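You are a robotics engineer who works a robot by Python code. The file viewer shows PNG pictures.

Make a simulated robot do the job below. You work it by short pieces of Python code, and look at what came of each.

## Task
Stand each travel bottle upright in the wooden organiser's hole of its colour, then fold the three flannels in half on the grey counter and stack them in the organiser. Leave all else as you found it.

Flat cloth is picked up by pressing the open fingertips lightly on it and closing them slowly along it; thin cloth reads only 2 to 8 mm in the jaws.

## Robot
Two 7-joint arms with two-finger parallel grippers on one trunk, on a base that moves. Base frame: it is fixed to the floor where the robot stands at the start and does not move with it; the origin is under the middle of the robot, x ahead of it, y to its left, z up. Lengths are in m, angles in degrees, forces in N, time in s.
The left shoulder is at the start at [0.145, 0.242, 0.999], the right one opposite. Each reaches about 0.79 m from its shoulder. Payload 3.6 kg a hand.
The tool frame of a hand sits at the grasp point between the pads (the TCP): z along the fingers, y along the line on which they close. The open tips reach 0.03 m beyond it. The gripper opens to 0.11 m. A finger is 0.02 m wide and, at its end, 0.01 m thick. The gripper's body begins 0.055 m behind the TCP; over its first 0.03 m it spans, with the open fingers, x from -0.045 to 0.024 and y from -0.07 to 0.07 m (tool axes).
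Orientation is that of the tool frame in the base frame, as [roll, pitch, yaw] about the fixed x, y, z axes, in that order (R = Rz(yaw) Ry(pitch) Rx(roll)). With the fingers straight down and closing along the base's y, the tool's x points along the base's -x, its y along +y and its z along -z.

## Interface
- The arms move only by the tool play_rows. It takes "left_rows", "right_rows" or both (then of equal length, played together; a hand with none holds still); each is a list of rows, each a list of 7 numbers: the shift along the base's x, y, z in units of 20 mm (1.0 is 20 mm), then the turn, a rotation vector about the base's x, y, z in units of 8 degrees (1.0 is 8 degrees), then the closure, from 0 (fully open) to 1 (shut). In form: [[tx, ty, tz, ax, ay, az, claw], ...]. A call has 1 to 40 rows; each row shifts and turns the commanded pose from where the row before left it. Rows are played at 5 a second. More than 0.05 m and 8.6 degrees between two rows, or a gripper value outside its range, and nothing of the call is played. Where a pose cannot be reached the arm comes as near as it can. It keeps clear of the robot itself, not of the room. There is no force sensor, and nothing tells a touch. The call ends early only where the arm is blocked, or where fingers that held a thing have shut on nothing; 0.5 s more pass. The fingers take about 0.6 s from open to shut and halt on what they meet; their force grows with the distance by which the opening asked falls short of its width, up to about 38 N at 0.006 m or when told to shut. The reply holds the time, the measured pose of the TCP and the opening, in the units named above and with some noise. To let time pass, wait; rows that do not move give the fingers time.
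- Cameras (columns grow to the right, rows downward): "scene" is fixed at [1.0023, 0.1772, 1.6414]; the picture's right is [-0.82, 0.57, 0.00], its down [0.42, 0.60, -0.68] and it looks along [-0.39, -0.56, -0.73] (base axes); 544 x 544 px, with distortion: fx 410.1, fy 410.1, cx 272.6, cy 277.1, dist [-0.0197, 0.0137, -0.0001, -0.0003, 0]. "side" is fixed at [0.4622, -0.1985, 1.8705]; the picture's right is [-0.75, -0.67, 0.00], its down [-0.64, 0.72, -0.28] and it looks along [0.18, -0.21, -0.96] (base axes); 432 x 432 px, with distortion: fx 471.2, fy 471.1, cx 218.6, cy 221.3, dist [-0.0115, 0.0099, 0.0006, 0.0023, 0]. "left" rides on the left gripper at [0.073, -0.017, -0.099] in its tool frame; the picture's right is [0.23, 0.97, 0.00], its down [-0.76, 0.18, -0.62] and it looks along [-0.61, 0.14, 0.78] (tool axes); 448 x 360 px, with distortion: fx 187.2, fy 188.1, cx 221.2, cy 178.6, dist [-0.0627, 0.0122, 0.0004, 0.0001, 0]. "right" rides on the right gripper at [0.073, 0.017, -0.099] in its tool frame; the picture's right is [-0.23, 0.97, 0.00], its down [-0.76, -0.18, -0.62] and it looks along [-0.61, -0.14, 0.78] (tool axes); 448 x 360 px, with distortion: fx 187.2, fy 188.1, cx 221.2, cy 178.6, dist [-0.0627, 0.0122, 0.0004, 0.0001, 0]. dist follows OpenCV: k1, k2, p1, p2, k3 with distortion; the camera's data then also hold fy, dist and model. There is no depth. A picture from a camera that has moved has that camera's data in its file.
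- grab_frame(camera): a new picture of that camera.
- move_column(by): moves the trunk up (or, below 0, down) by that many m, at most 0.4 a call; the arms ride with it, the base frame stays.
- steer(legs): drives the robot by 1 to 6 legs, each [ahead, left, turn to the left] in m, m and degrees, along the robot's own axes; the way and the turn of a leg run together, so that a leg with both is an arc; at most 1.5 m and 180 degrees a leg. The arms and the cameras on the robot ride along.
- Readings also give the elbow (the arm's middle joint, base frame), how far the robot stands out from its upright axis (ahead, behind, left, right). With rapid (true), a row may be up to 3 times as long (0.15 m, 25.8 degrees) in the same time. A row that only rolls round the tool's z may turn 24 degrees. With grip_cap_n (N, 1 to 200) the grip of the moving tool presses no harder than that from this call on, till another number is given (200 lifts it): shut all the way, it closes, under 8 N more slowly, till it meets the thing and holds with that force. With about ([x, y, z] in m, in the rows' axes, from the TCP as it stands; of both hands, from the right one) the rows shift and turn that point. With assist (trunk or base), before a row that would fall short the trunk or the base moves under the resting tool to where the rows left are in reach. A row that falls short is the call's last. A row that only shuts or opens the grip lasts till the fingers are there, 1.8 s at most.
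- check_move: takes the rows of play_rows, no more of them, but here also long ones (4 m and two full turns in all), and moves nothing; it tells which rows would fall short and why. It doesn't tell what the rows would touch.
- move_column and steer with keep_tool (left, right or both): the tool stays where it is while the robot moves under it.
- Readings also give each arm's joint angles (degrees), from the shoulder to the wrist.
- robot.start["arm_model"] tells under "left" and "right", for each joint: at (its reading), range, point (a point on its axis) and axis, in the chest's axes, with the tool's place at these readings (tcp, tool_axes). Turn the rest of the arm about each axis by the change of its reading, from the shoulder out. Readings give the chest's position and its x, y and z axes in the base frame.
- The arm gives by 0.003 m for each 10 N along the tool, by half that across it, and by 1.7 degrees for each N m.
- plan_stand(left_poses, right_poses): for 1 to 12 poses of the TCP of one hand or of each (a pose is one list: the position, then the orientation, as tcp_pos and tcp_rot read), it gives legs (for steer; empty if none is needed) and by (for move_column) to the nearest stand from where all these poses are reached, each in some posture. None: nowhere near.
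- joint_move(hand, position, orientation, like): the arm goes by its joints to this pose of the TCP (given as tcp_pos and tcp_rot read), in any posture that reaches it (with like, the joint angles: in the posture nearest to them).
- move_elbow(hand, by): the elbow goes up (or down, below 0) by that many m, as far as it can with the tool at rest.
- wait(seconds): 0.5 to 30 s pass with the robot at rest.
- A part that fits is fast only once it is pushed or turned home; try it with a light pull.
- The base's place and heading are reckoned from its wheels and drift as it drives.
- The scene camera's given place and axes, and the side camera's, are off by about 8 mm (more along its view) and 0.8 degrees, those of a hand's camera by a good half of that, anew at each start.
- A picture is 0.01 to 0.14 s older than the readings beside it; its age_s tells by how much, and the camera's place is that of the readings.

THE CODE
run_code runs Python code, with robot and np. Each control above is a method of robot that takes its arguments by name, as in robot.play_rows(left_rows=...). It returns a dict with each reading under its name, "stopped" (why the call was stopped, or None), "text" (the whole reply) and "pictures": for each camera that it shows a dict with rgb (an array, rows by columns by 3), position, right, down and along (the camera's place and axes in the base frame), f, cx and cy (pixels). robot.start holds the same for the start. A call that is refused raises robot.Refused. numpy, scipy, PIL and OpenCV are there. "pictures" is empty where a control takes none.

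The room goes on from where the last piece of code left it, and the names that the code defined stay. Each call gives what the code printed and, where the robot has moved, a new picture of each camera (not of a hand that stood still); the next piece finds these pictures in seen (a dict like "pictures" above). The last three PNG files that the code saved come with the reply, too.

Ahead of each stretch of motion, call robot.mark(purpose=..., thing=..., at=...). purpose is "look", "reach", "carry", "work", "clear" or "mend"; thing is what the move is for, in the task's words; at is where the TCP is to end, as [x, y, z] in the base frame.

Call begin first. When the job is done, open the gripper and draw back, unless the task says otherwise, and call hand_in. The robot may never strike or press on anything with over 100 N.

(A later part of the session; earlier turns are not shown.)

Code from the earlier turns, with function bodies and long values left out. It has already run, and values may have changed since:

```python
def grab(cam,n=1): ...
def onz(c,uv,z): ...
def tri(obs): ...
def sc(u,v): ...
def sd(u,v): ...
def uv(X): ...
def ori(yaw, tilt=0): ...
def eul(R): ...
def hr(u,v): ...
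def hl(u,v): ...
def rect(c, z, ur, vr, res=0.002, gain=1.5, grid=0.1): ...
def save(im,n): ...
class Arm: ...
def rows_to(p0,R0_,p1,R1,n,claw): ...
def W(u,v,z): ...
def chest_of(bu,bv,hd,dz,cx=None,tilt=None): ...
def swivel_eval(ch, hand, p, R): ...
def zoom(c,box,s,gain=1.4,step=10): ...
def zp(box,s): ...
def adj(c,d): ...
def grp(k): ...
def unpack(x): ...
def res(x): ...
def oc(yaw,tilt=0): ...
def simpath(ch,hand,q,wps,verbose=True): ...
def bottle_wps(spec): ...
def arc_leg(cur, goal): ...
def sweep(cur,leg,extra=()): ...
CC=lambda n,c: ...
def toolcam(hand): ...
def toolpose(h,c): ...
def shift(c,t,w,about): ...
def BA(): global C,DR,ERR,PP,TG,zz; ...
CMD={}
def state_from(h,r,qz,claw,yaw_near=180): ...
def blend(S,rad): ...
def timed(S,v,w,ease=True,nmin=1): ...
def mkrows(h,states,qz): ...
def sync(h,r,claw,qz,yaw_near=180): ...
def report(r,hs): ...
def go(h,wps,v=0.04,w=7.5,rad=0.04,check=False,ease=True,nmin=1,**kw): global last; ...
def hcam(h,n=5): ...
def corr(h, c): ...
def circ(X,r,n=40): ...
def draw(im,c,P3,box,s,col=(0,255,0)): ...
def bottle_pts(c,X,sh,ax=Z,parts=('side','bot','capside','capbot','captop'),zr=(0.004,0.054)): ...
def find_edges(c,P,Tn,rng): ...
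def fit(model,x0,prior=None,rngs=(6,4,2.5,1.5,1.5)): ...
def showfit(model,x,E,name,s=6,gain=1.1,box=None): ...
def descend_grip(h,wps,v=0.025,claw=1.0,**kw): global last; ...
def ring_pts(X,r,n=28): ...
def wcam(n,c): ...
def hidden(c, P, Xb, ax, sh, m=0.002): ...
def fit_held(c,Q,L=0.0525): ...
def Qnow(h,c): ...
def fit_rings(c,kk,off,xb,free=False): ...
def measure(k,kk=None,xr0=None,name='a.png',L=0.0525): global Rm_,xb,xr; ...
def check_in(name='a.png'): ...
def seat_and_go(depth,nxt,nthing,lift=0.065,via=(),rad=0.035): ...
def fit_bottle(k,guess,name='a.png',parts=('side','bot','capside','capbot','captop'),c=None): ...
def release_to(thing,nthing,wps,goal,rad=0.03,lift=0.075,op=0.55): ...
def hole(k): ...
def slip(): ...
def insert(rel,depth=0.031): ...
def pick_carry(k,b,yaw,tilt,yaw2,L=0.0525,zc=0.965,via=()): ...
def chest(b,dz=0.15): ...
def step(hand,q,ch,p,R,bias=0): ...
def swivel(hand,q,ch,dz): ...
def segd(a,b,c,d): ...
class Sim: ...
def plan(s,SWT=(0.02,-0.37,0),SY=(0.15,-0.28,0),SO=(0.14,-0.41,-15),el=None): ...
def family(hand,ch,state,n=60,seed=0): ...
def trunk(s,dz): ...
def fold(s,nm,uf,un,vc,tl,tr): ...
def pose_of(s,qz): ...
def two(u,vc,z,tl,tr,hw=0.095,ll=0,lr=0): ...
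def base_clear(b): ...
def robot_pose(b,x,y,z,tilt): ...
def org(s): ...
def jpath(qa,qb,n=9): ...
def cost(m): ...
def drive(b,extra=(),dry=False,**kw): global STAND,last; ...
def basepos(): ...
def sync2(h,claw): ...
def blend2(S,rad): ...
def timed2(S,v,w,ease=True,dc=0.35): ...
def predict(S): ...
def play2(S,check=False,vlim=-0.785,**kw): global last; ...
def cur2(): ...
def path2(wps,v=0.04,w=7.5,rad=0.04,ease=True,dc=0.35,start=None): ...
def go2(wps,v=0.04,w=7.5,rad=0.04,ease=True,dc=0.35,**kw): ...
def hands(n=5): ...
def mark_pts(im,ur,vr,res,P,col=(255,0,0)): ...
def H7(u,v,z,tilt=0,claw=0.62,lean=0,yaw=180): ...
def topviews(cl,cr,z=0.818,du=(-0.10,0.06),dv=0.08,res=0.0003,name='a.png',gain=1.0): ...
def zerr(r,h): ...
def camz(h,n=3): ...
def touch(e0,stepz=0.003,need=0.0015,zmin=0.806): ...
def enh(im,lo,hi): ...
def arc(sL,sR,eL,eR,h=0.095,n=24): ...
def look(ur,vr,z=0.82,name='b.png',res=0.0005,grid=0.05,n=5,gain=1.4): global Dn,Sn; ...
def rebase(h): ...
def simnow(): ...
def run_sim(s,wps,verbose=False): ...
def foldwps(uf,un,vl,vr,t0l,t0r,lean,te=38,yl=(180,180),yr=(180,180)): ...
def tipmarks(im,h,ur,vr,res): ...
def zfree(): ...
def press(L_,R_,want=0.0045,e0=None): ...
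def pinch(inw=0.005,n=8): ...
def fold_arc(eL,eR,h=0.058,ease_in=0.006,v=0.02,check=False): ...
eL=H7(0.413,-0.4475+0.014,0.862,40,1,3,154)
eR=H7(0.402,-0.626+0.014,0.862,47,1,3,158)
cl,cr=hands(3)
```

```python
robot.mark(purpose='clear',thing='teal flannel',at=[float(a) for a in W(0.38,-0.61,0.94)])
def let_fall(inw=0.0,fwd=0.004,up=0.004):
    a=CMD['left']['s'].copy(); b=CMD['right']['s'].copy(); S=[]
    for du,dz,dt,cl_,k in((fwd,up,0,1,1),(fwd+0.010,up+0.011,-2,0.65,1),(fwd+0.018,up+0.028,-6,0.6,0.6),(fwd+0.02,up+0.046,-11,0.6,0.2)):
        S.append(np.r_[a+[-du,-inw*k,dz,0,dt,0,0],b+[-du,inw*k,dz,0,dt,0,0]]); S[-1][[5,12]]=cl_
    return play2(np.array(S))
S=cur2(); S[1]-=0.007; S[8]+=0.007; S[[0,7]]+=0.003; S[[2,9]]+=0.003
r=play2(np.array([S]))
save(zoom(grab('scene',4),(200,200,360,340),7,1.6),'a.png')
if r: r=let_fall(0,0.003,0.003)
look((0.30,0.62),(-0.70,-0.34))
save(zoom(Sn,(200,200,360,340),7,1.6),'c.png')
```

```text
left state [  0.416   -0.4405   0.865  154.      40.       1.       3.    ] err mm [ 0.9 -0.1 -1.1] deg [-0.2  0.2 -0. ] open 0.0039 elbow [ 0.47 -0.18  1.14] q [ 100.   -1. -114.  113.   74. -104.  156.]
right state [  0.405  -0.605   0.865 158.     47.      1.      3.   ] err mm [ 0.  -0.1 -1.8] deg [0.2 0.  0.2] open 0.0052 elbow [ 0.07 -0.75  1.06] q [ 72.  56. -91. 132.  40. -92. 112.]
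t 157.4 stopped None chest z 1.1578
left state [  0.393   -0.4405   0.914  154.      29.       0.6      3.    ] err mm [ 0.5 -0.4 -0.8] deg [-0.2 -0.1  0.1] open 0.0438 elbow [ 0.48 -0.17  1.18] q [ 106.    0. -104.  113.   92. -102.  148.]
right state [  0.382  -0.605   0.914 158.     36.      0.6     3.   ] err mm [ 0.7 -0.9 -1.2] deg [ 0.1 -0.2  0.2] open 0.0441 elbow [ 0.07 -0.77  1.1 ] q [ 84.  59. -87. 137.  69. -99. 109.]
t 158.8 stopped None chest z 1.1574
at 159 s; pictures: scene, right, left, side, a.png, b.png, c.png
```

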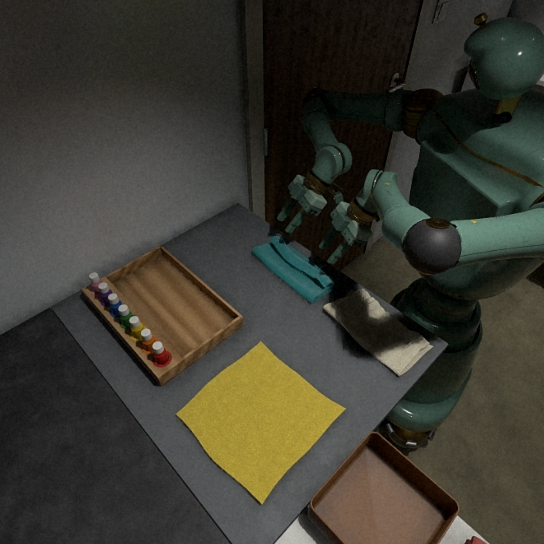

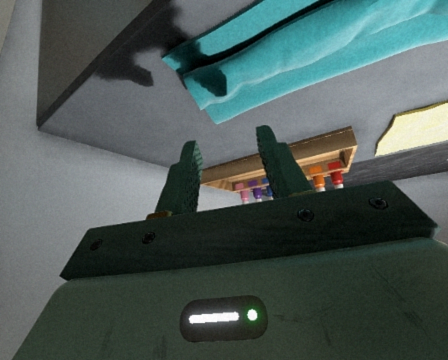

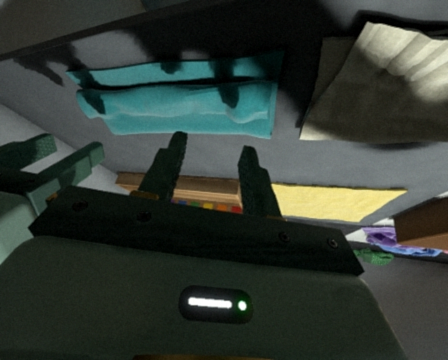

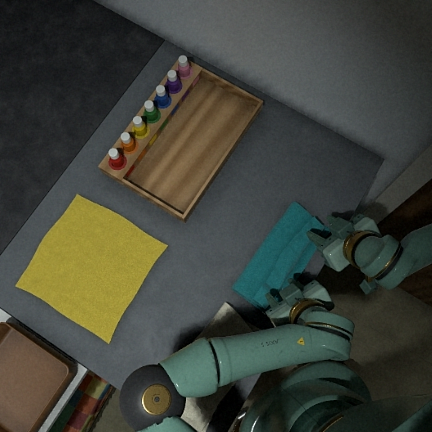

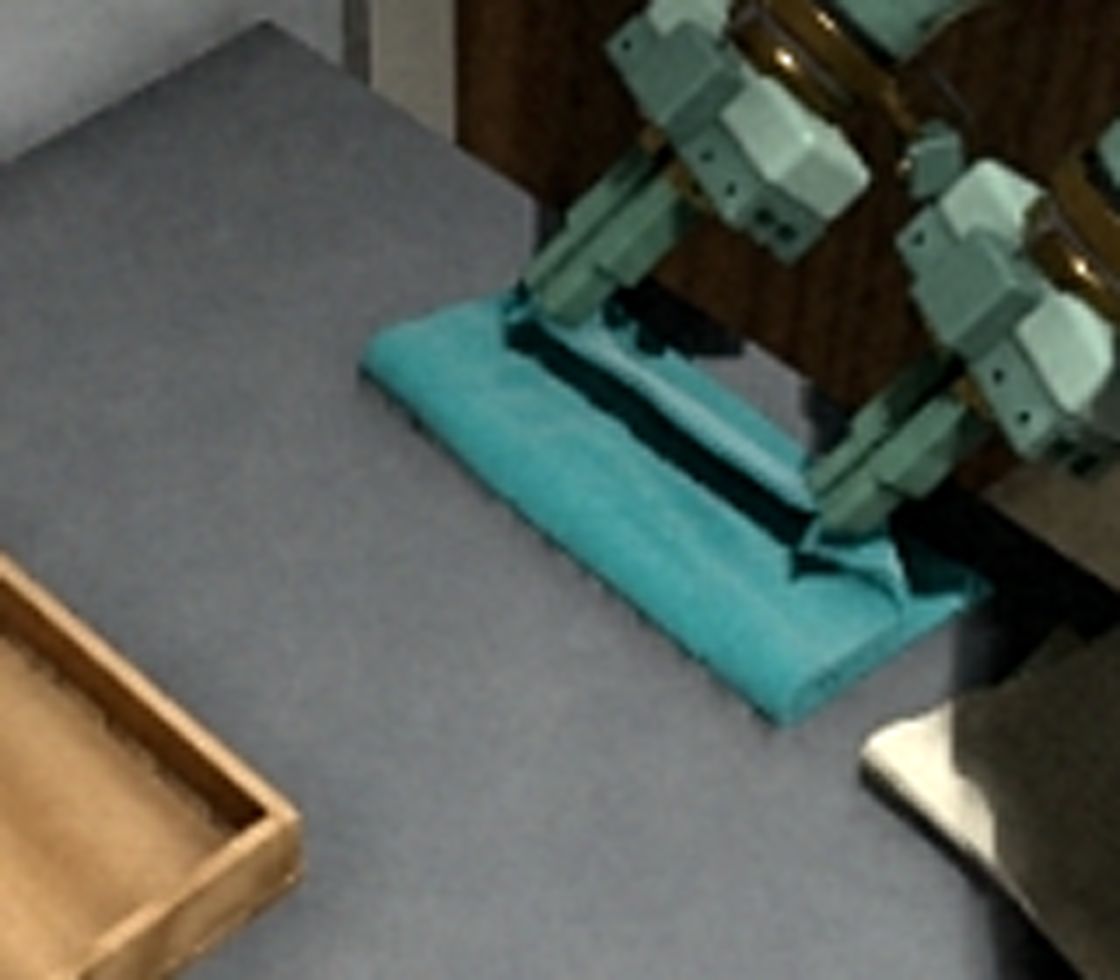

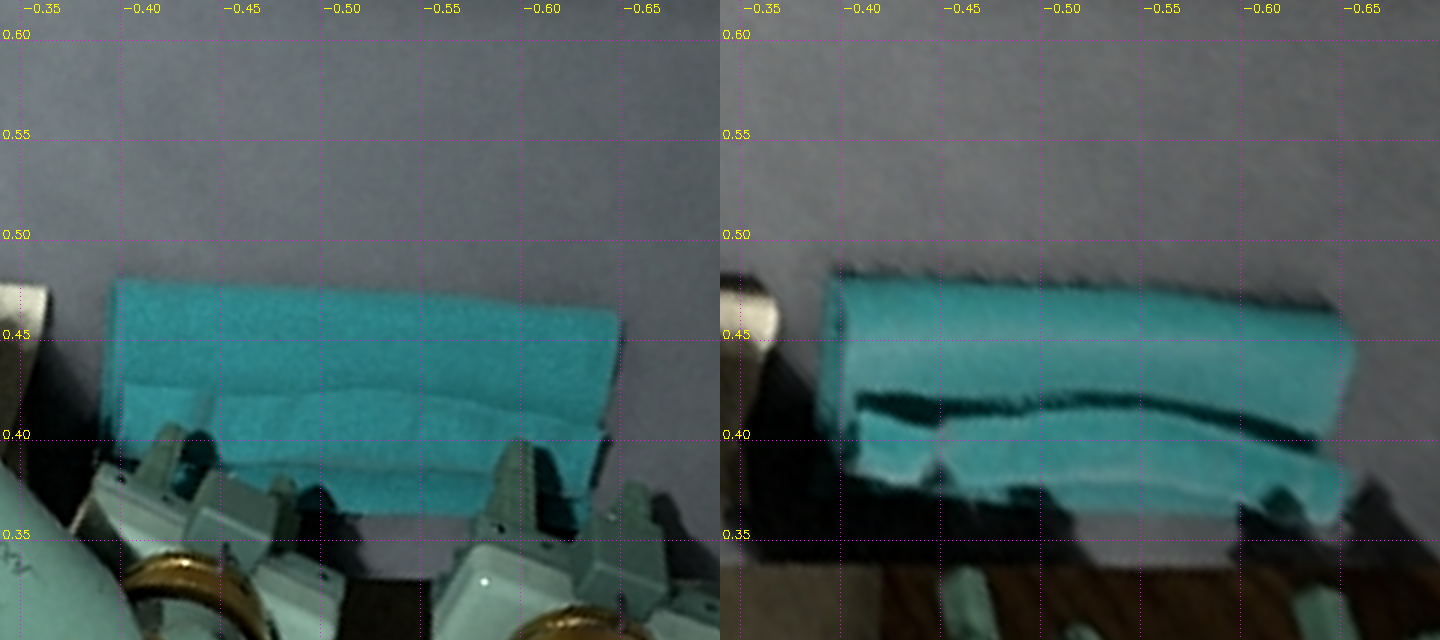

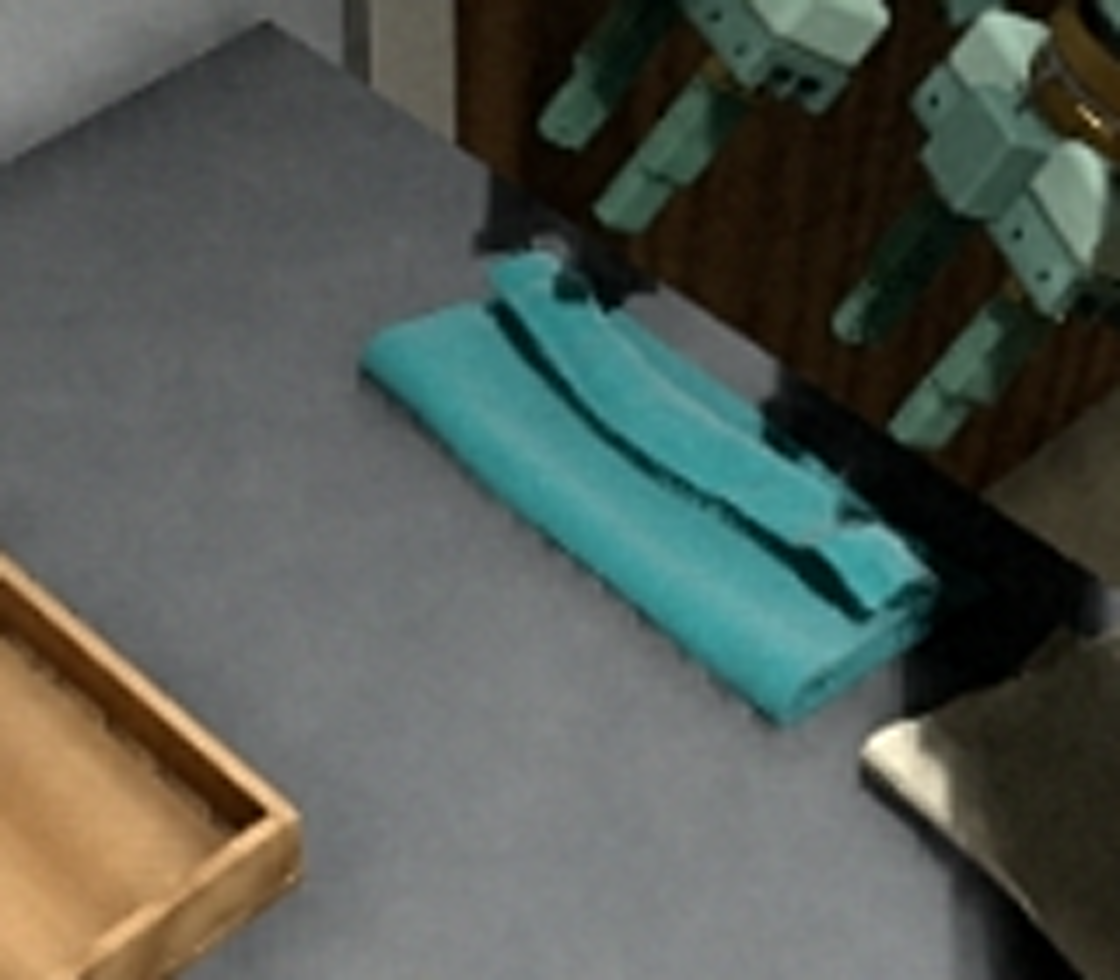

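```python
robot.mark(purpose='mend',thing='teal flannel',at=[float(a) for a in W(0.36,-0.61,0.90)])
yl,yr=174,172
r=go2([(H7(0.447,-0.445,0.885,5,0.5,0,yl),H7(0.437,-0.615,0.885,5,0.5,0,yr)),(H7(0.449,-0.445,0.836,0,0.5,0,yl),H7(0.439,-0.615,0.834,0,0.5,0,yr))],v=0.025,rad=0.025)
save(zoom(grab('scene',4),(200,200,360,340),7,1.6),'c.png')
cl,cr=hands(3); save(np.hstack([zoom(cl,(100,20,340,220),3,1.8),zoom(cr,(100,20,340,220),3,1.8)]),'a.png')
```

```text
left state [  0.449  -0.445   0.836 174.      0.      0.5     0.   ] err mm [ 0.6 -0.6 -1.7] deg [-0. -0. -0.] open 0.0548 elbow [ 0.48 -0.16  1.11] q [ 93.   2. -99.  78. 113. -95. 124.]
right state [  0.439  -0.615   0.834 172.      0.      0.5     0.   ] err mm [ 0.4 -0.2 -1.3] deg [-0.   0.2 -0.1] open 0.0539 elbow [ 0.17 -0.72  1.09] q [  86.   38.  -88.   89.  110. -101.   67.]
t 161.1 stopped None chest z 1.1575
at 161 s; pictures: scene, right, left, side, c.png, a.png
```

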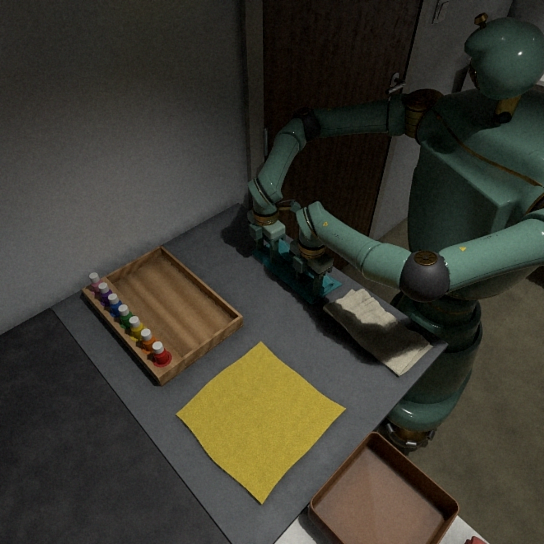

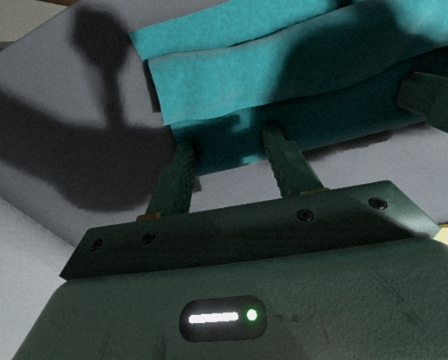

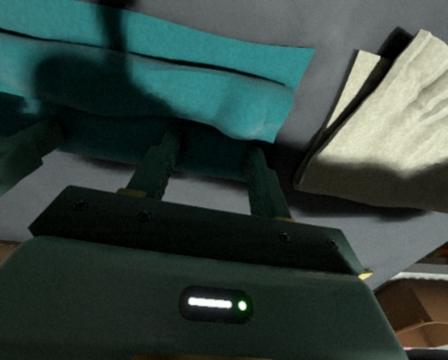

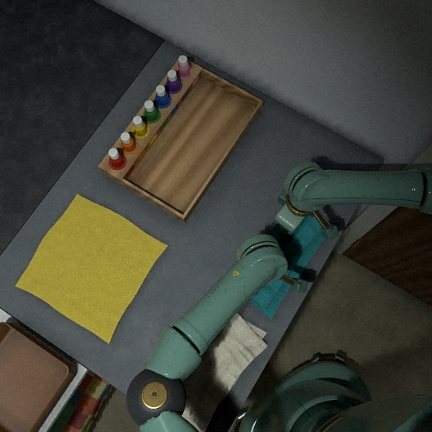

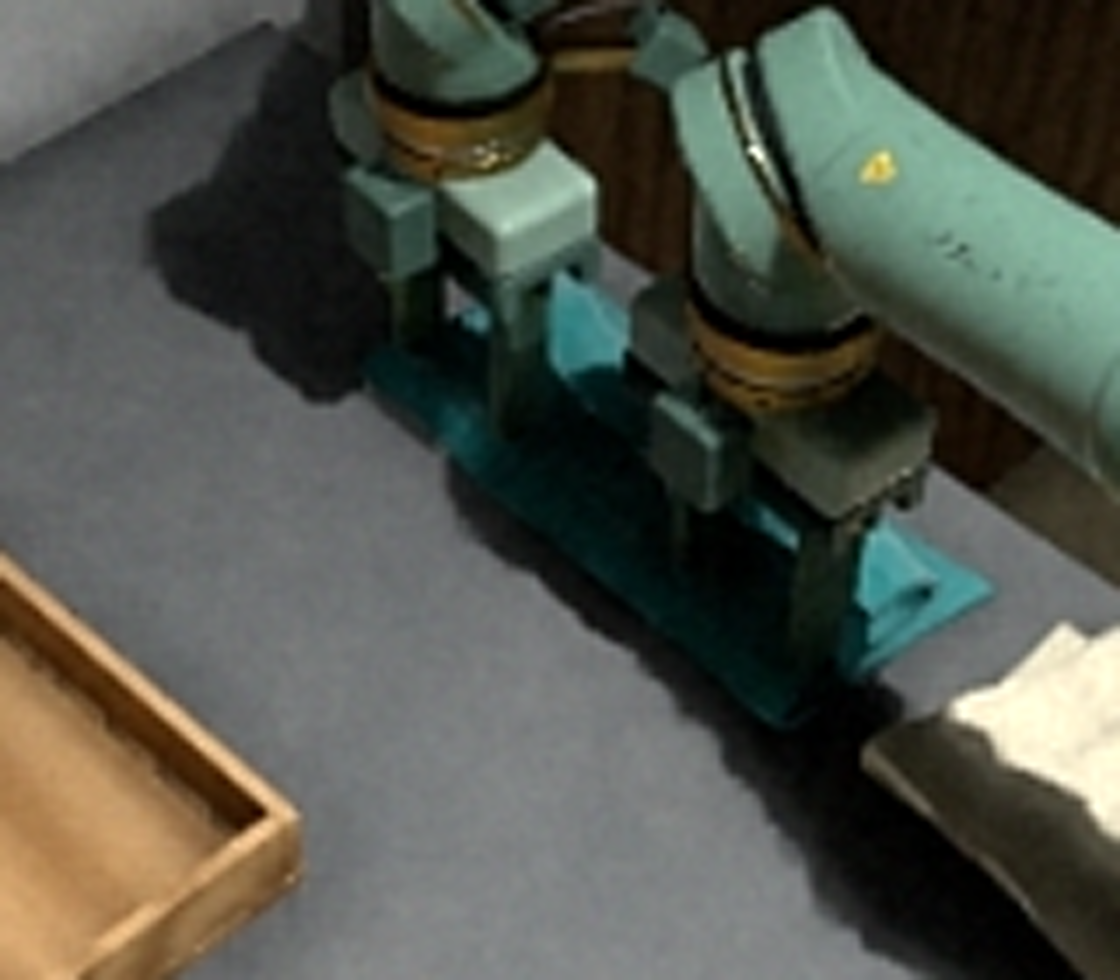

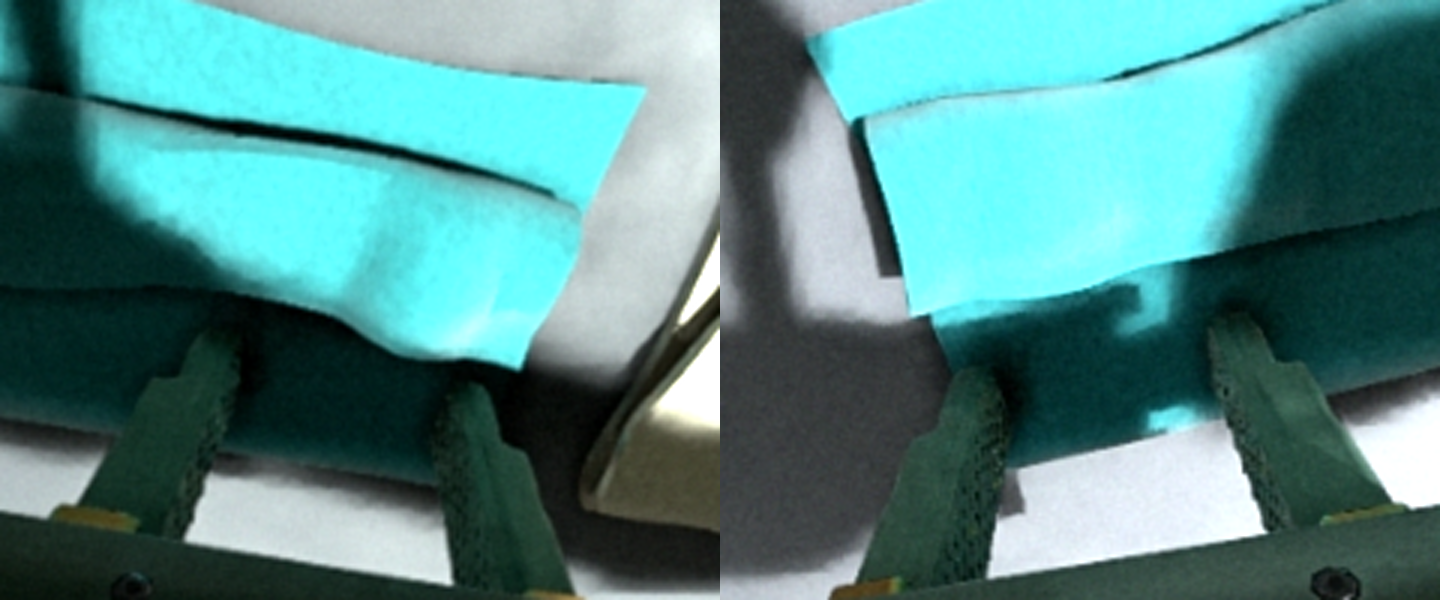

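```python
W_=[(H7(0.449-d,-0.445,z+0.001,0,0.5,0,yl),H7(0.439-d,-0.615,z,0,0.5,0,yr)) for d,z in((0.012,0.837),(0.03,0.8385),(0.055,0.847),(0.075,0.853),(0.085,0.875))]
r=go2(W_,v=0.011,rad=0.01,ease=False)
look((0.30,0.62),(-0.70,-0.34))
save(zoom(Sn,(200,200,360,340),7,1.9),'c.png')
```

```text
left state [  0.364  -0.445   0.876 174.      0.      0.5     0.   ] err mm [ 0.6 -0.6 -1. ] deg [ 0.  -0.2 -0. ] open 0.0548 elbow [ 0.47 -0.18  1.15] q [ 100.   -2. -100.   92.  118.  -96.  141.]
right state [  0.354  -0.615   0.875 172.      0.      0.5     0.   ] err mm [ 0.1 -0.6 -0.9] deg [ 0.1  0.1 -0.2] open 0.0538 elbow [ 0.1  -0.76  1.12] q [  90.   53.  -89.  112.  115. -104.   76.]
t 163.6 stopped None chest z 1.1574
at 164 s; pictures: scene, right, left, side, b.png, c.png
```

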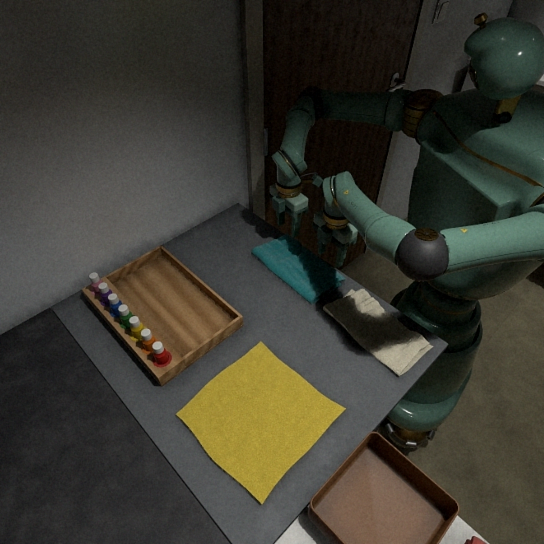

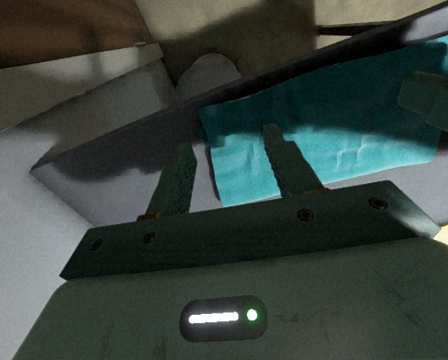

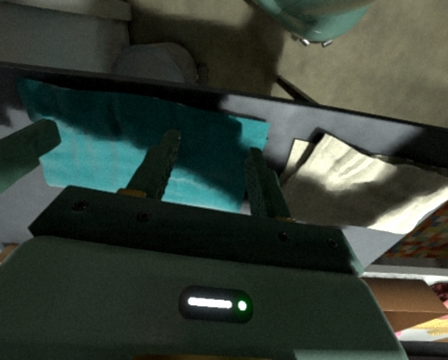

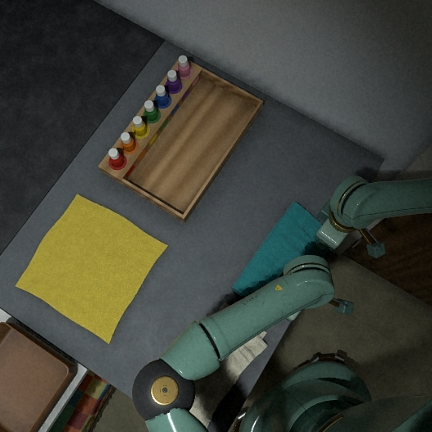

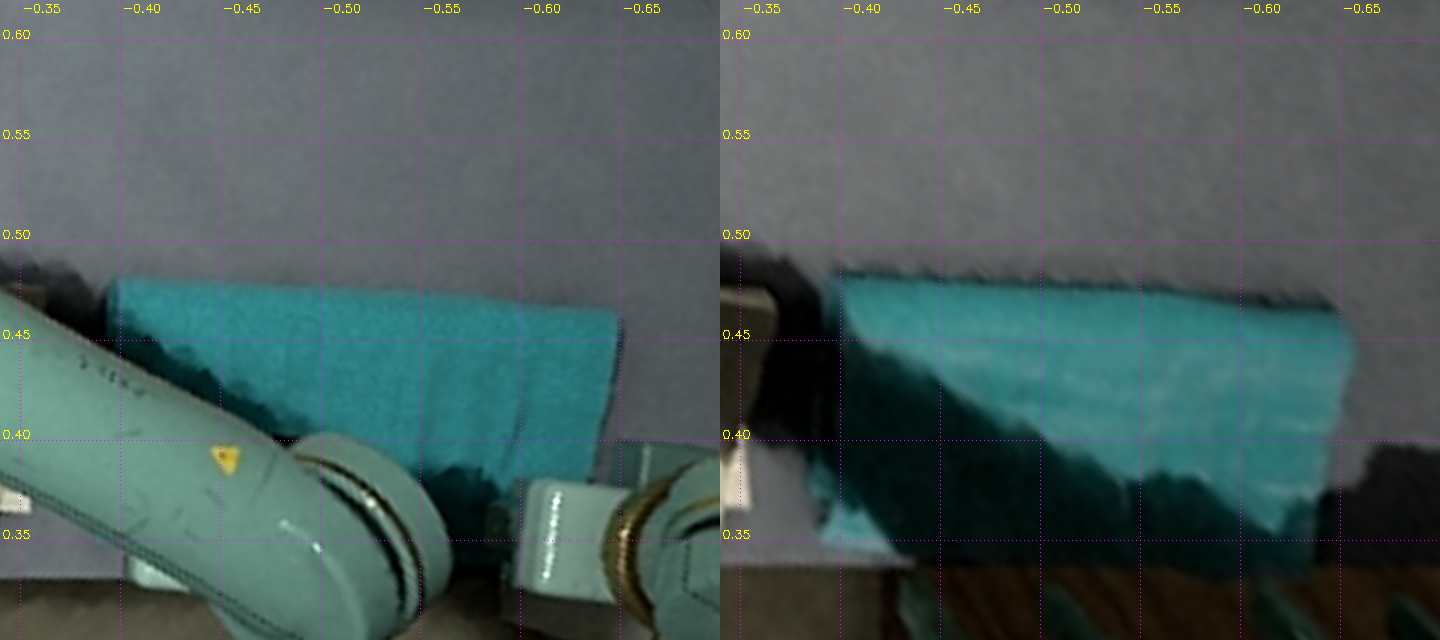

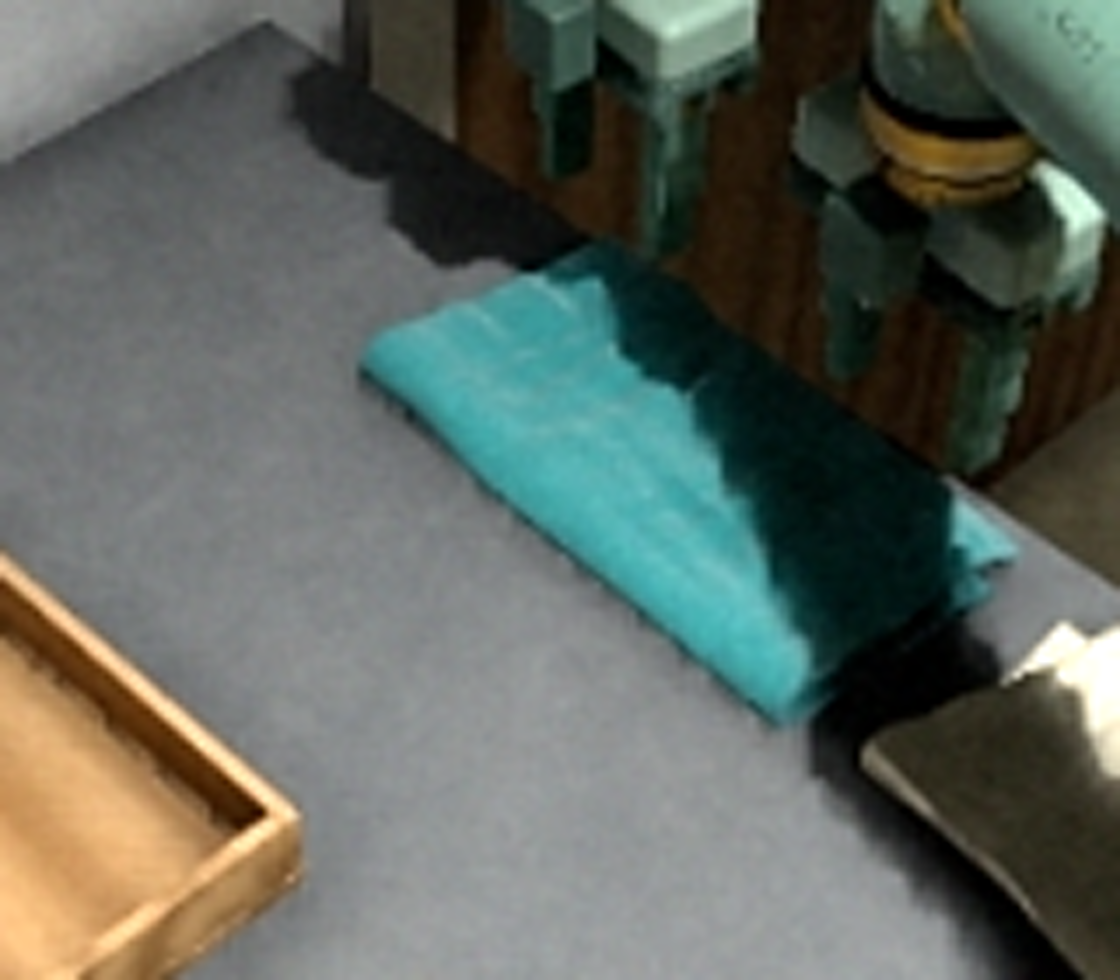

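```python
def simat(b,dz):
    s=simnow(); s.b=np.array(b,float); s.dz=dz
    s.q={'left':np.array([97,15,-100,85,95,-88,100.]),'right':np.array([90,20,-90,85,95,-92,90.])}; return s
for dz in(0.10,0.08):
    for t in(28,32):
        s=simat((0.135,-0.275,0),dz)
        w=[(H7(0.892,-0.178,0.86,t),H7(0.905,-0.37,0.86,t+2)),(H7(0.892,-0.178,0.825,t),H7(0.905,-0.37,0.825,t+2))]
        a=run_sim(s,w); q4=(s.q['left'][3].round(),s.q['right'][3].round())
        b_=run_sim(s,[(H7(0.78,-0.19,0.90,45),H7(0.79,-0.37,0.90,45)),(H7(0.70,-0.19,0.87,58),H7(0.715,-0.37,0.87,58)),(H7(0.68,-0.19,0.92,48),H7(0.69,-0.37,0.92,48))])
        print(dz,t,np.round(a,3),q4,np.round(b_,3))
def orgw(vc,yaw,lean,t0=5,t1=28,hw=0.09): return [(H7(u,vc+hw,z,t,1,lean,yaw),H7(u,vc-hw,z,t,1,lean,yaw)) for u,z,t in((0.665,0.99,t0),(0.70,0.945,t0+4),(0.79,0.84,t1),(0.77,0.90,t1-6))]
for b in[(0.12,-0.36,-12),(0.11,-0.34,-16),(0.11,-0.33,-12),(0.12,-0.33,-8),(0.10,-0.31,-18)]:
    base_clear(b)
    for yaw,lean in((180,15),(168,10),(165,15)):
        s=simat(b,0.10); run_sim(s,orgw(-0.625,yaw,lean)[:1]); o=run_sim(s,orgw(-0.625,yaw,lean)[:3]); print('  ',b,yaw,lean,np.round(o,3),s.q['left'].round(0),s.q['right'].round(0))
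```

```text
0.1 28 [ 0.    -0.589 28.461  1.037] (np.float64(47.0), np.float64(42.0)) [ 0.    -0.659 16.956  1.025]
0.1 32 [ 0.    -0.591 31.612  1.036] (np.float64(53.0), np.float64(49.0)) [ 0.    -0.659 16.956  1.021]
0.08 28 [ 0.    -0.591 31.417  1.013] (np.float64(53.0), np.float64(49.0)) [ 0.    -0.659 15.004  1.018]
0.08 32 [ 0.    -0.593 34.116  1.012] (np.float64(59.0), np.float64(55.0)) [ 0.    -0.66  15.004  1.014]
{'bin': 0.068, 'pedal': 0.079, 'leg': 0.043, 'wall': 0.187} min v of extras [] end [ 0.176 -0.336]
   (0.12, -0.36, -12) 180 15 [ 0.    -0.816 26.25   1.045] [ 98.   3. -95.  64.  82. -73. 105.] [ 92.  27. -84.  71.  77. -85.  58.]
   (0.12, -0.36, -12) 168 10 [ 0.    -0.822 26.908  1.051] [ 97.   4. -93.  64.  81. -73.  91.] [ 93.  26. -86.  70.  77. -85.  72.]
   (0.12, -0.36, -12) 165 15 [ 0.    -0.813 30.738  1.049] [ 94.   8. -90.  69.  77. -68.  87.] [ 95.  24. -90.  70.  75. -89.  78.]
{'bin': 0.097, 'pedal': 0.1, 'leg': 0.039, 'wall': 0.202} min v of extras [] end [ 0.163 -0.318]
   (0.11, -0.34, -16) 180 15 [ 0.    -0.786 28.734  1.047] [ 98.   6. -95.  63.  82. -73. 106.] [ 93.  19. -83.  59.  77. -80.  48.]
   (0.11, -0.34, -16) 168 10 [ 0.    -0.791 29.282  1.051] [ 97.   7. -93.  63.  82. -73.  91.] [ 94.  18. -86.  58.  78. -80.  62.]
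   (0.11, -0.34, -16) 165 15 [ 0.    -0.784 33.179  1.051] [ 94.  11. -90.  68.  77. -68.  89.] [ 95.  16. -90.  58.  75. -83.  69.]
{'bin': 0.091, 'pedal': 0.098, 'leg': 0.041, 'wall': 0.217} min v of extras [] end [ 0.161 -0.308]
   (0.11, -0.33, -12) 180 15 [ 0.    -0.792 18.332  1.046] [ 98.  -5. -96.  51.  84. -70.  99.] [ 92.  28. -83.  66.  77. -81.  51.]
   (0.11, -0.33, -12) 168 10 [ 0.    -0.796 19.228  1.05 ] [ 97.  -4. -94.  51.  84. -70.  85.] [ 93.  27. -85.  65.  78. -82.  65.]
   (0.11, -0.33, -12) 165 15 [ 0.    -0.789 23.937  1.052] [ 95.   1. -91.  57.  80. -65.  83.] [ 94.  25. -89.  65.  75. -85.  72.]
{'bin': 0.076, 'pedal': 0.082, 'leg': 0.036, 'wall': 0.223} min v of extras [] end [ 0.171 -0.307]
   (0.12, -0.33, -8) 180 15 [ 0.    -0.807 10.794  1.047] [ 97. -12. -96.  44.  86. -69.  95.] [ 91.  37. -83.  76.  77. -84.  56.]
   (0.12, -0.33, -8) 168 10 [ 0.    -0.812 11.751  1.052] [ 97. -11. -95.  45.  85. -69.  81.] [ 92.  37. -85.  75.  78. -84.  70.]
   (0.12, -0.33, -8) 165 15 [ 0.    -0.805 16.971  1.053] [ 95.  -6. -91.  52.  81. -64.  80.] [ 94.  34. -89.  76.  75. -88.  77.]
{'bin': 0.124, 'pedal': 0.122, 'leg': 0.037, 'wall': 0.23} min v of extras [] end [ 0.148 -0.29 ]
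   (0.1, -0.31, -18) 180 15 [ 0.    -0.752 24.984  1.051] [ 98.   2. -96.  54.  84. -72. 102.] [ 94.  14. -83.  46.  78. -75.  38.]
   (0.1, -0.31, -18) 168 10 [ 0.    -0.755 25.888  1.054] [ 97.   3. -94.  55.  83. -71.  88.] [ 94.  13. -85.  45.  79. -75.  52.]
   (0.1, -0.31, -18) 165 15 [ 0.    -0.749 30.142  1.054] [ 95.   7. -91.  60.  79. -66.  86.] [ 95.  11. -89.  46.  75. -77.  59.]
at 164 s; pictures: none, as the robot has not moved
```

```python
robot.mark(purpose='reach',thing='yellow flannel',at=[float(a) for a in W(0.89,-0.37,0.85)])
bp_=basepos()
def rp(b,x,y,z,tilt,claw): s=robot_pose(b,x,y,z,tilt); return H7(s[0],s[1],z,tilt,claw,0,s[3])
r=go2([(rp(bp_,0.48,-0.02,0.95,8,0.58),rp(bp_,0.52,-0.20,0.95,8,0.58)),(rp(bp_,0.68,0.095,0.98,27,0.58),rp(bp_,0.69,-0.10,0.98,28,0.58))],rad=0.1)
if r:
    r=robot.move_column(by=-0.05); last=r; print(r['stopped'],r['chest position'],r['left_tcp_pos'],r['right_tcp_pos'])
    r=drive((0.133,-0.275,0))
```

```text
left state [  0.6873  -0.3961   0.98   156.3     27.       0.58     0.    ] err mm [ 0.9 -0.6 -0.8] deg [-0.1  0.2  0. ] open 0.0479 elbow [ 0.51 -0.08  1.16] q [100.  18. -86.  72.  95. -93.  84.]
right state [  0.6181  -0.5786   0.98   156.3     28.       0.58     0.    ] err mm [ 0.9 -0.6 -1.5] deg [ 0.2 -0.  -0.1] open 0.0479 elbow [ 0.26 -0.65  1.15] q [ 98.  18. -83.  71.  92. -94.  82.]
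t 166.4 stopped None chest z 1.1571
None [0.1402, -0.2217, 1.1073] [0.7292, -0.278, 0.957] [0.6893, -0.469, 0.9564]
leg [ 0.118 -0.042 23.7  ]
{'bin': 0.087, 'pedal': 0.069, 'leg': 0.035, 'wall': 0.293} min v of extras [np.float64(-0.661)] end [ 0.175 -0.25 ]
base [ 0.136 -0.274  0.1  ] stopped None t 170.3
left [ 0.802 -0.181  0.955] [-179.9, 26.8, -170.9] 0.0479 elbow [0.54 0.04 1.07]
right [ 0.812 -0.376  0.955] [179.9, 28.0, -171.0] 0.0479 elbow [ 0.54 -0.59  1.06]
at 170 s; pictures: scene, right, left, side
```

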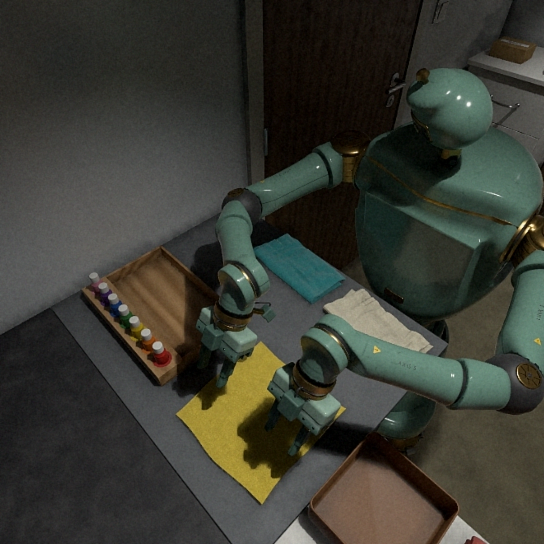

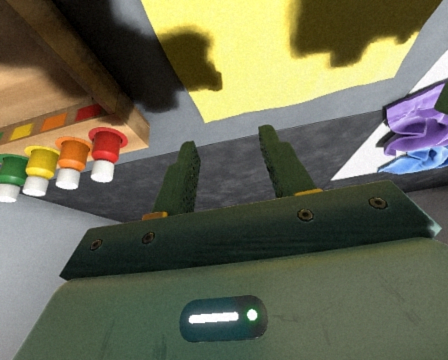

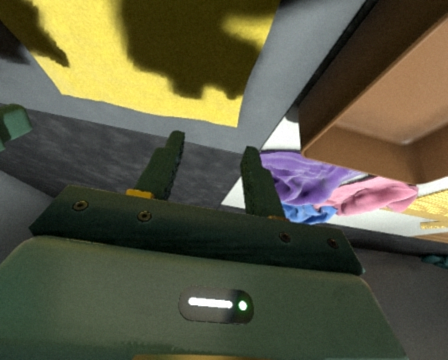

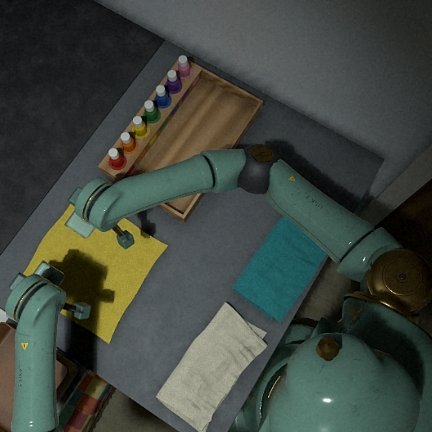

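```python
sync2('left',0.58); sync2('right',0.58)
r=go2([(H7(0.897,-0.178,0.853,27,0.58),H7(0.908,-0.372,0.853,28,0.58))],v=0.03)
cl,cr=hands(); topviews(cl,cr,z=0.826,gain=1.1)
```

```text
left state [  0.897  -0.178   0.853 180.     27.      0.58    0.   ] err mm [-0.3  0.6 -0.5] deg [-0.3 -0.  -0.1] open 0.0479 elbow [ 0.54 -0.03  1.05] q [ 91.   5. -72.  43.  78. -83.  62.]
right state [  0.908  -0.372   0.853 180.     28.      0.58    0.   ] err mm [-0.6 -0.3 -0.3] deg [-0.   0.3  0. ] open 0.0479 elbow [ 0.55 -0.5   1.05] q [ 91.   3. -69.  37.  75. -82.  58.]
t 172.1 stopped None chest z 1.1073
at 172 s; pictures: scene, right, left, side, a.png
```

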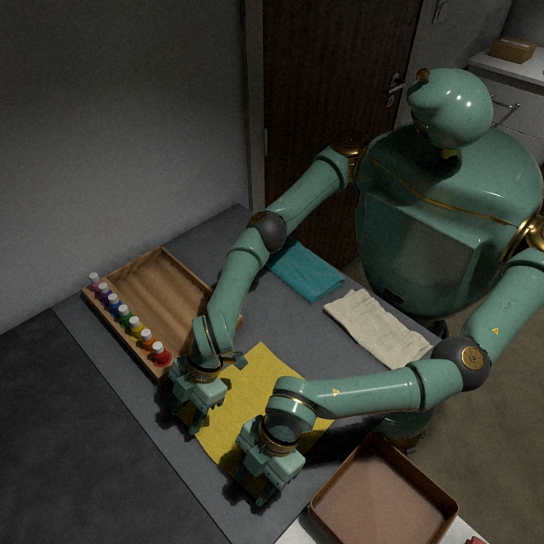

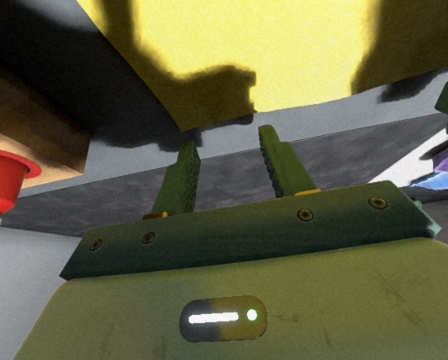

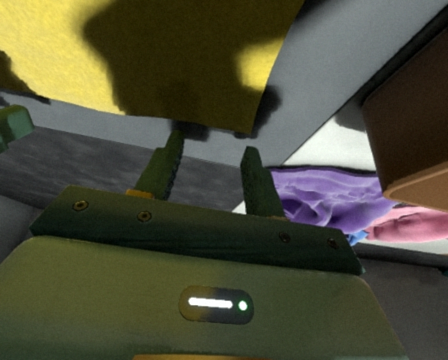

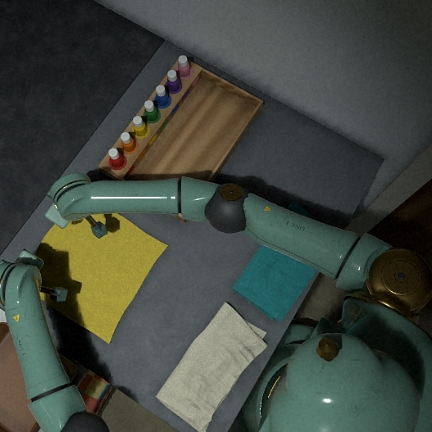

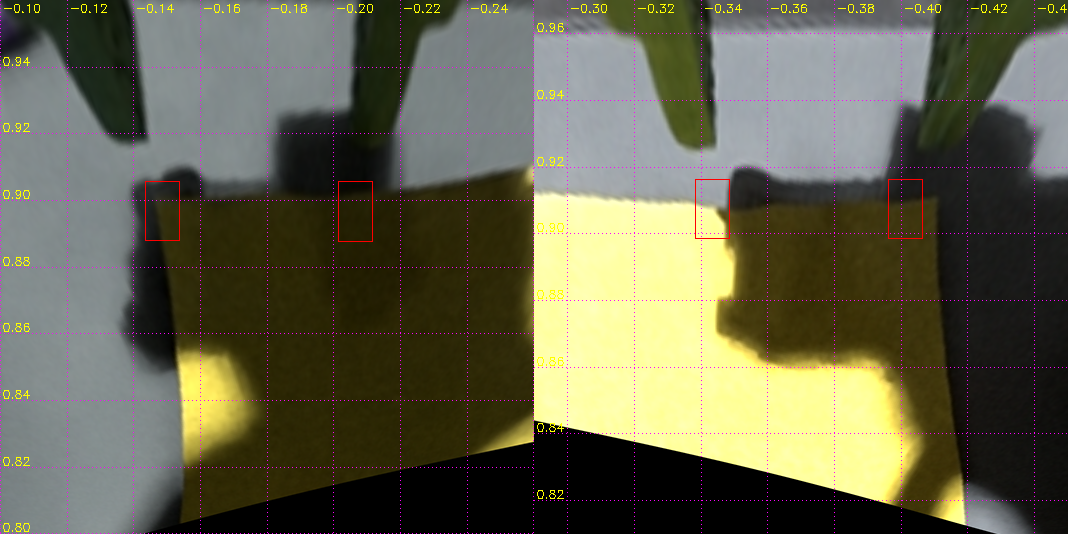

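```python
press(H7(0.900,-0.183,0.827,27,0.59),H7(0.908,-0.377,0.8265,28,0.59),want=0.0042)
robot.mark(purpose='work',thing='yellow flannel',at=[float(a) for a in W(0.69,-0.37,0.89)])
def pinch(inw=0.005,n=8):
    S0_=cur2(); S1_=S0_.copy(); S1_[1]-=inw; S1_[8]+=inw; S1_[[5,12]]=1.0; tgt=S1_.copy()
    r=play2(np.array([S0_+(S1_-S0_)*f for f in np.linspace(0,1,n+1)[1:]]+[S1_]),grip_cap_n=200)
    for it in range(3):
        if r is None or not r['stopped'] or 'left the tool' not in r['stopped']: break
        for h in('left','right'): sync2(h,1.0 if r[h+'_opening']<0.012 else 1-r[h+'_opening']/0.11)
        if max(r['left_opening'],r['right_opening'])<0.012: break
        S0_=cur2(); S0_[[2,9]]=tgt[[2,9]]; m=max(2,int(max(r['left_opening'],r['right_opening'])/0.006))
        r=play2(np.array([S0_+(tgt-S0_)*f for f in np.linspace(0,1,m+1)]+[tgt]))
    cl,cr=hands(3); save(np.hstack([zoom(cl,(150,70,300,220),4,1.5),zoom(cr,(150,70,300,220),4,1.5)]),'a.png')
    return r
_old_report=report
r=pinch(0.012)
```

```text
left state [  0.9    -0.183   0.827 180.     27.      0.59    0.   ] err mm [-0.5  0.6  2.6] deg [-0.1 -0.2 -0.1] open 0.0448 elbow [ 0.54 -0.05  1.04] q [ 90.   2. -73.  37.  75. -79.  58.]
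right state [  0.908   -0.377    0.8265 180.      28.       0.59     0.    ] err mm [-0.6  0.1  3.7] deg [-0.1 -0.2  0.2] open 0.0448 elbow [ 0.54 -0.5   1.04] q [ 89.   2. -70.  36.  72. -78.  56.]
t 173.3 stopped None chest z 1.1074
give mm {'left': 2.9, 'right': 3.8}
left state [  0.9     -0.183    0.8257 180.      27.       0.59     0.    ] err mm [-0.6  0.5  3.7] deg [-0.1 -0.3 -0.1] open 0.0448 elbow [ 0.54 -0.05  1.04] q [ 90.   2. -73.  37.  75. -79.  58.]
right state [  0.908   -0.377    0.8265 180.      28.       0.59     0.    ] err mm [-0.6  0.1  3.6] deg [-0.2 -0.2  0.2] open 0.0448 elbow [ 0.54 -0.5   1.04] q [ 89.   2. -70.  36.  72. -78.  56.]
t 173.6 stopped None chest z 1.1073
give mm {'left': 4.1, 'right': 3.8}
contact z {'left': 0.8298, 'right': 0.8303}
left state [  0.9     -0.195    0.8257 180.      27.       1.       0.    ] err mm [-1.   1.   3.7] deg [ 0.2 -0.3 -0. ] open 0.0053 elbow [ 0.54 -0.06  1.04] q [ 90.  -0. -73.  35.  75. -78.  59.]
right state [  0.908   -0.365    0.8265 180.      28.       1.       0.    ] err mm [-0.6 -1.1  3.4] deg [-0.2 -0.4  0.2] open 0.005 elbow [ 0.54 -0.49  1.04] q [ 89.   1. -70.  34.  72. -77.  56.]
t 175.6 stopped None chest z 1.1072
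at 176 s; pictures: scene, right, left, side, a.png
```

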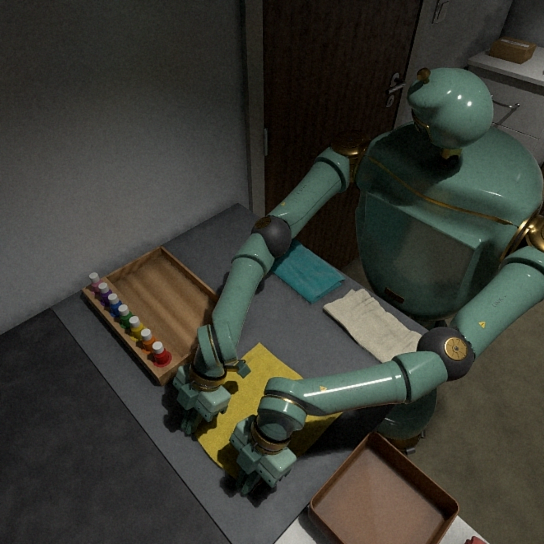

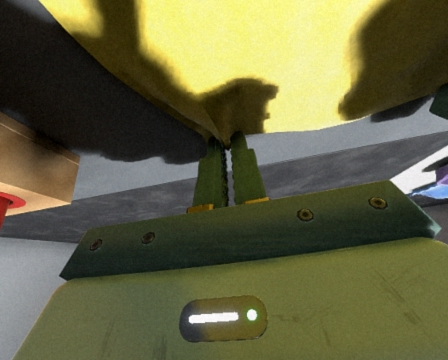

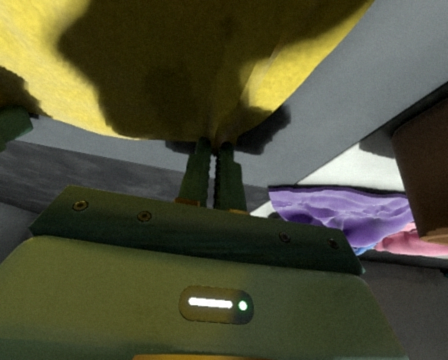

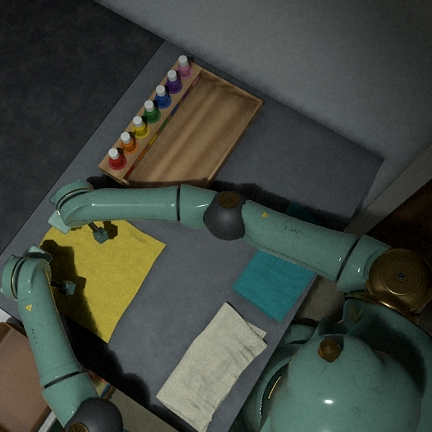

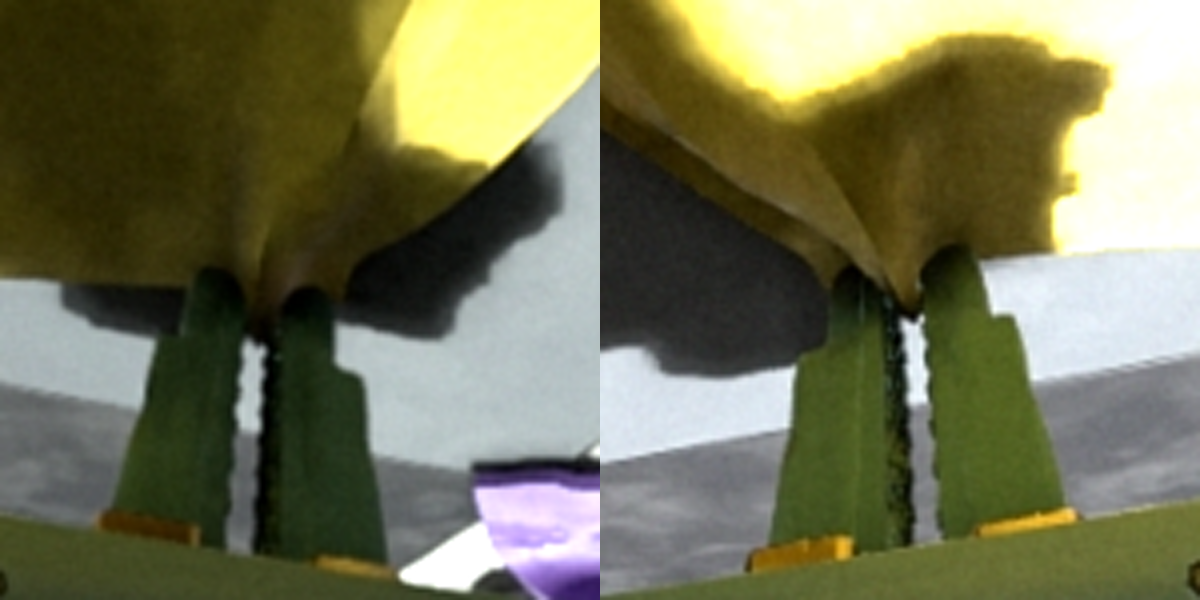

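```python
eL=H7(0.708,-0.198-0.009,0.868,62,1); eR=H7(0.718,-0.362-0.009,0.868,62,1)
r=fold_arc(eL,eR,0.05,0.003)
look((0.58,0.92),(-0.46,-0.10))
save(zoom(Sn,(200,310,380,470),6,1.4),'c.png')
cl,cr=hands(3); save(np.hstack([zoom(cl,(100,20,340,220),3,1.2),zoom(cr,(100,20,340,220),3,1.2)]),'a.png')
```

```text
left state [  0.708  -0.207   0.868 180.     62.      1.      0.   ] err mm [-1.  -0.5  0.3] deg [ 0.2 -0.1  0.1] open 0.0051 elbow [0.5  0.08 0.97] q [  77.   26.  -89.  120.   40. -114.  127.]
right state [  0.718  -0.371   0.868 180.     62.      1.      0.   ] err mm [-0.2  0.1  0. ] deg [-0.   0.2  0. ] open 0.0048 elbow [ 0.48 -0.66  0.96] q [  73.   32.  -84.  121.   36. -108.  119.]
t 178.8 stopped None chest z 1.1069
at 179 s; pictures: scene, right, left, side, b.png, c.png, a.png
```

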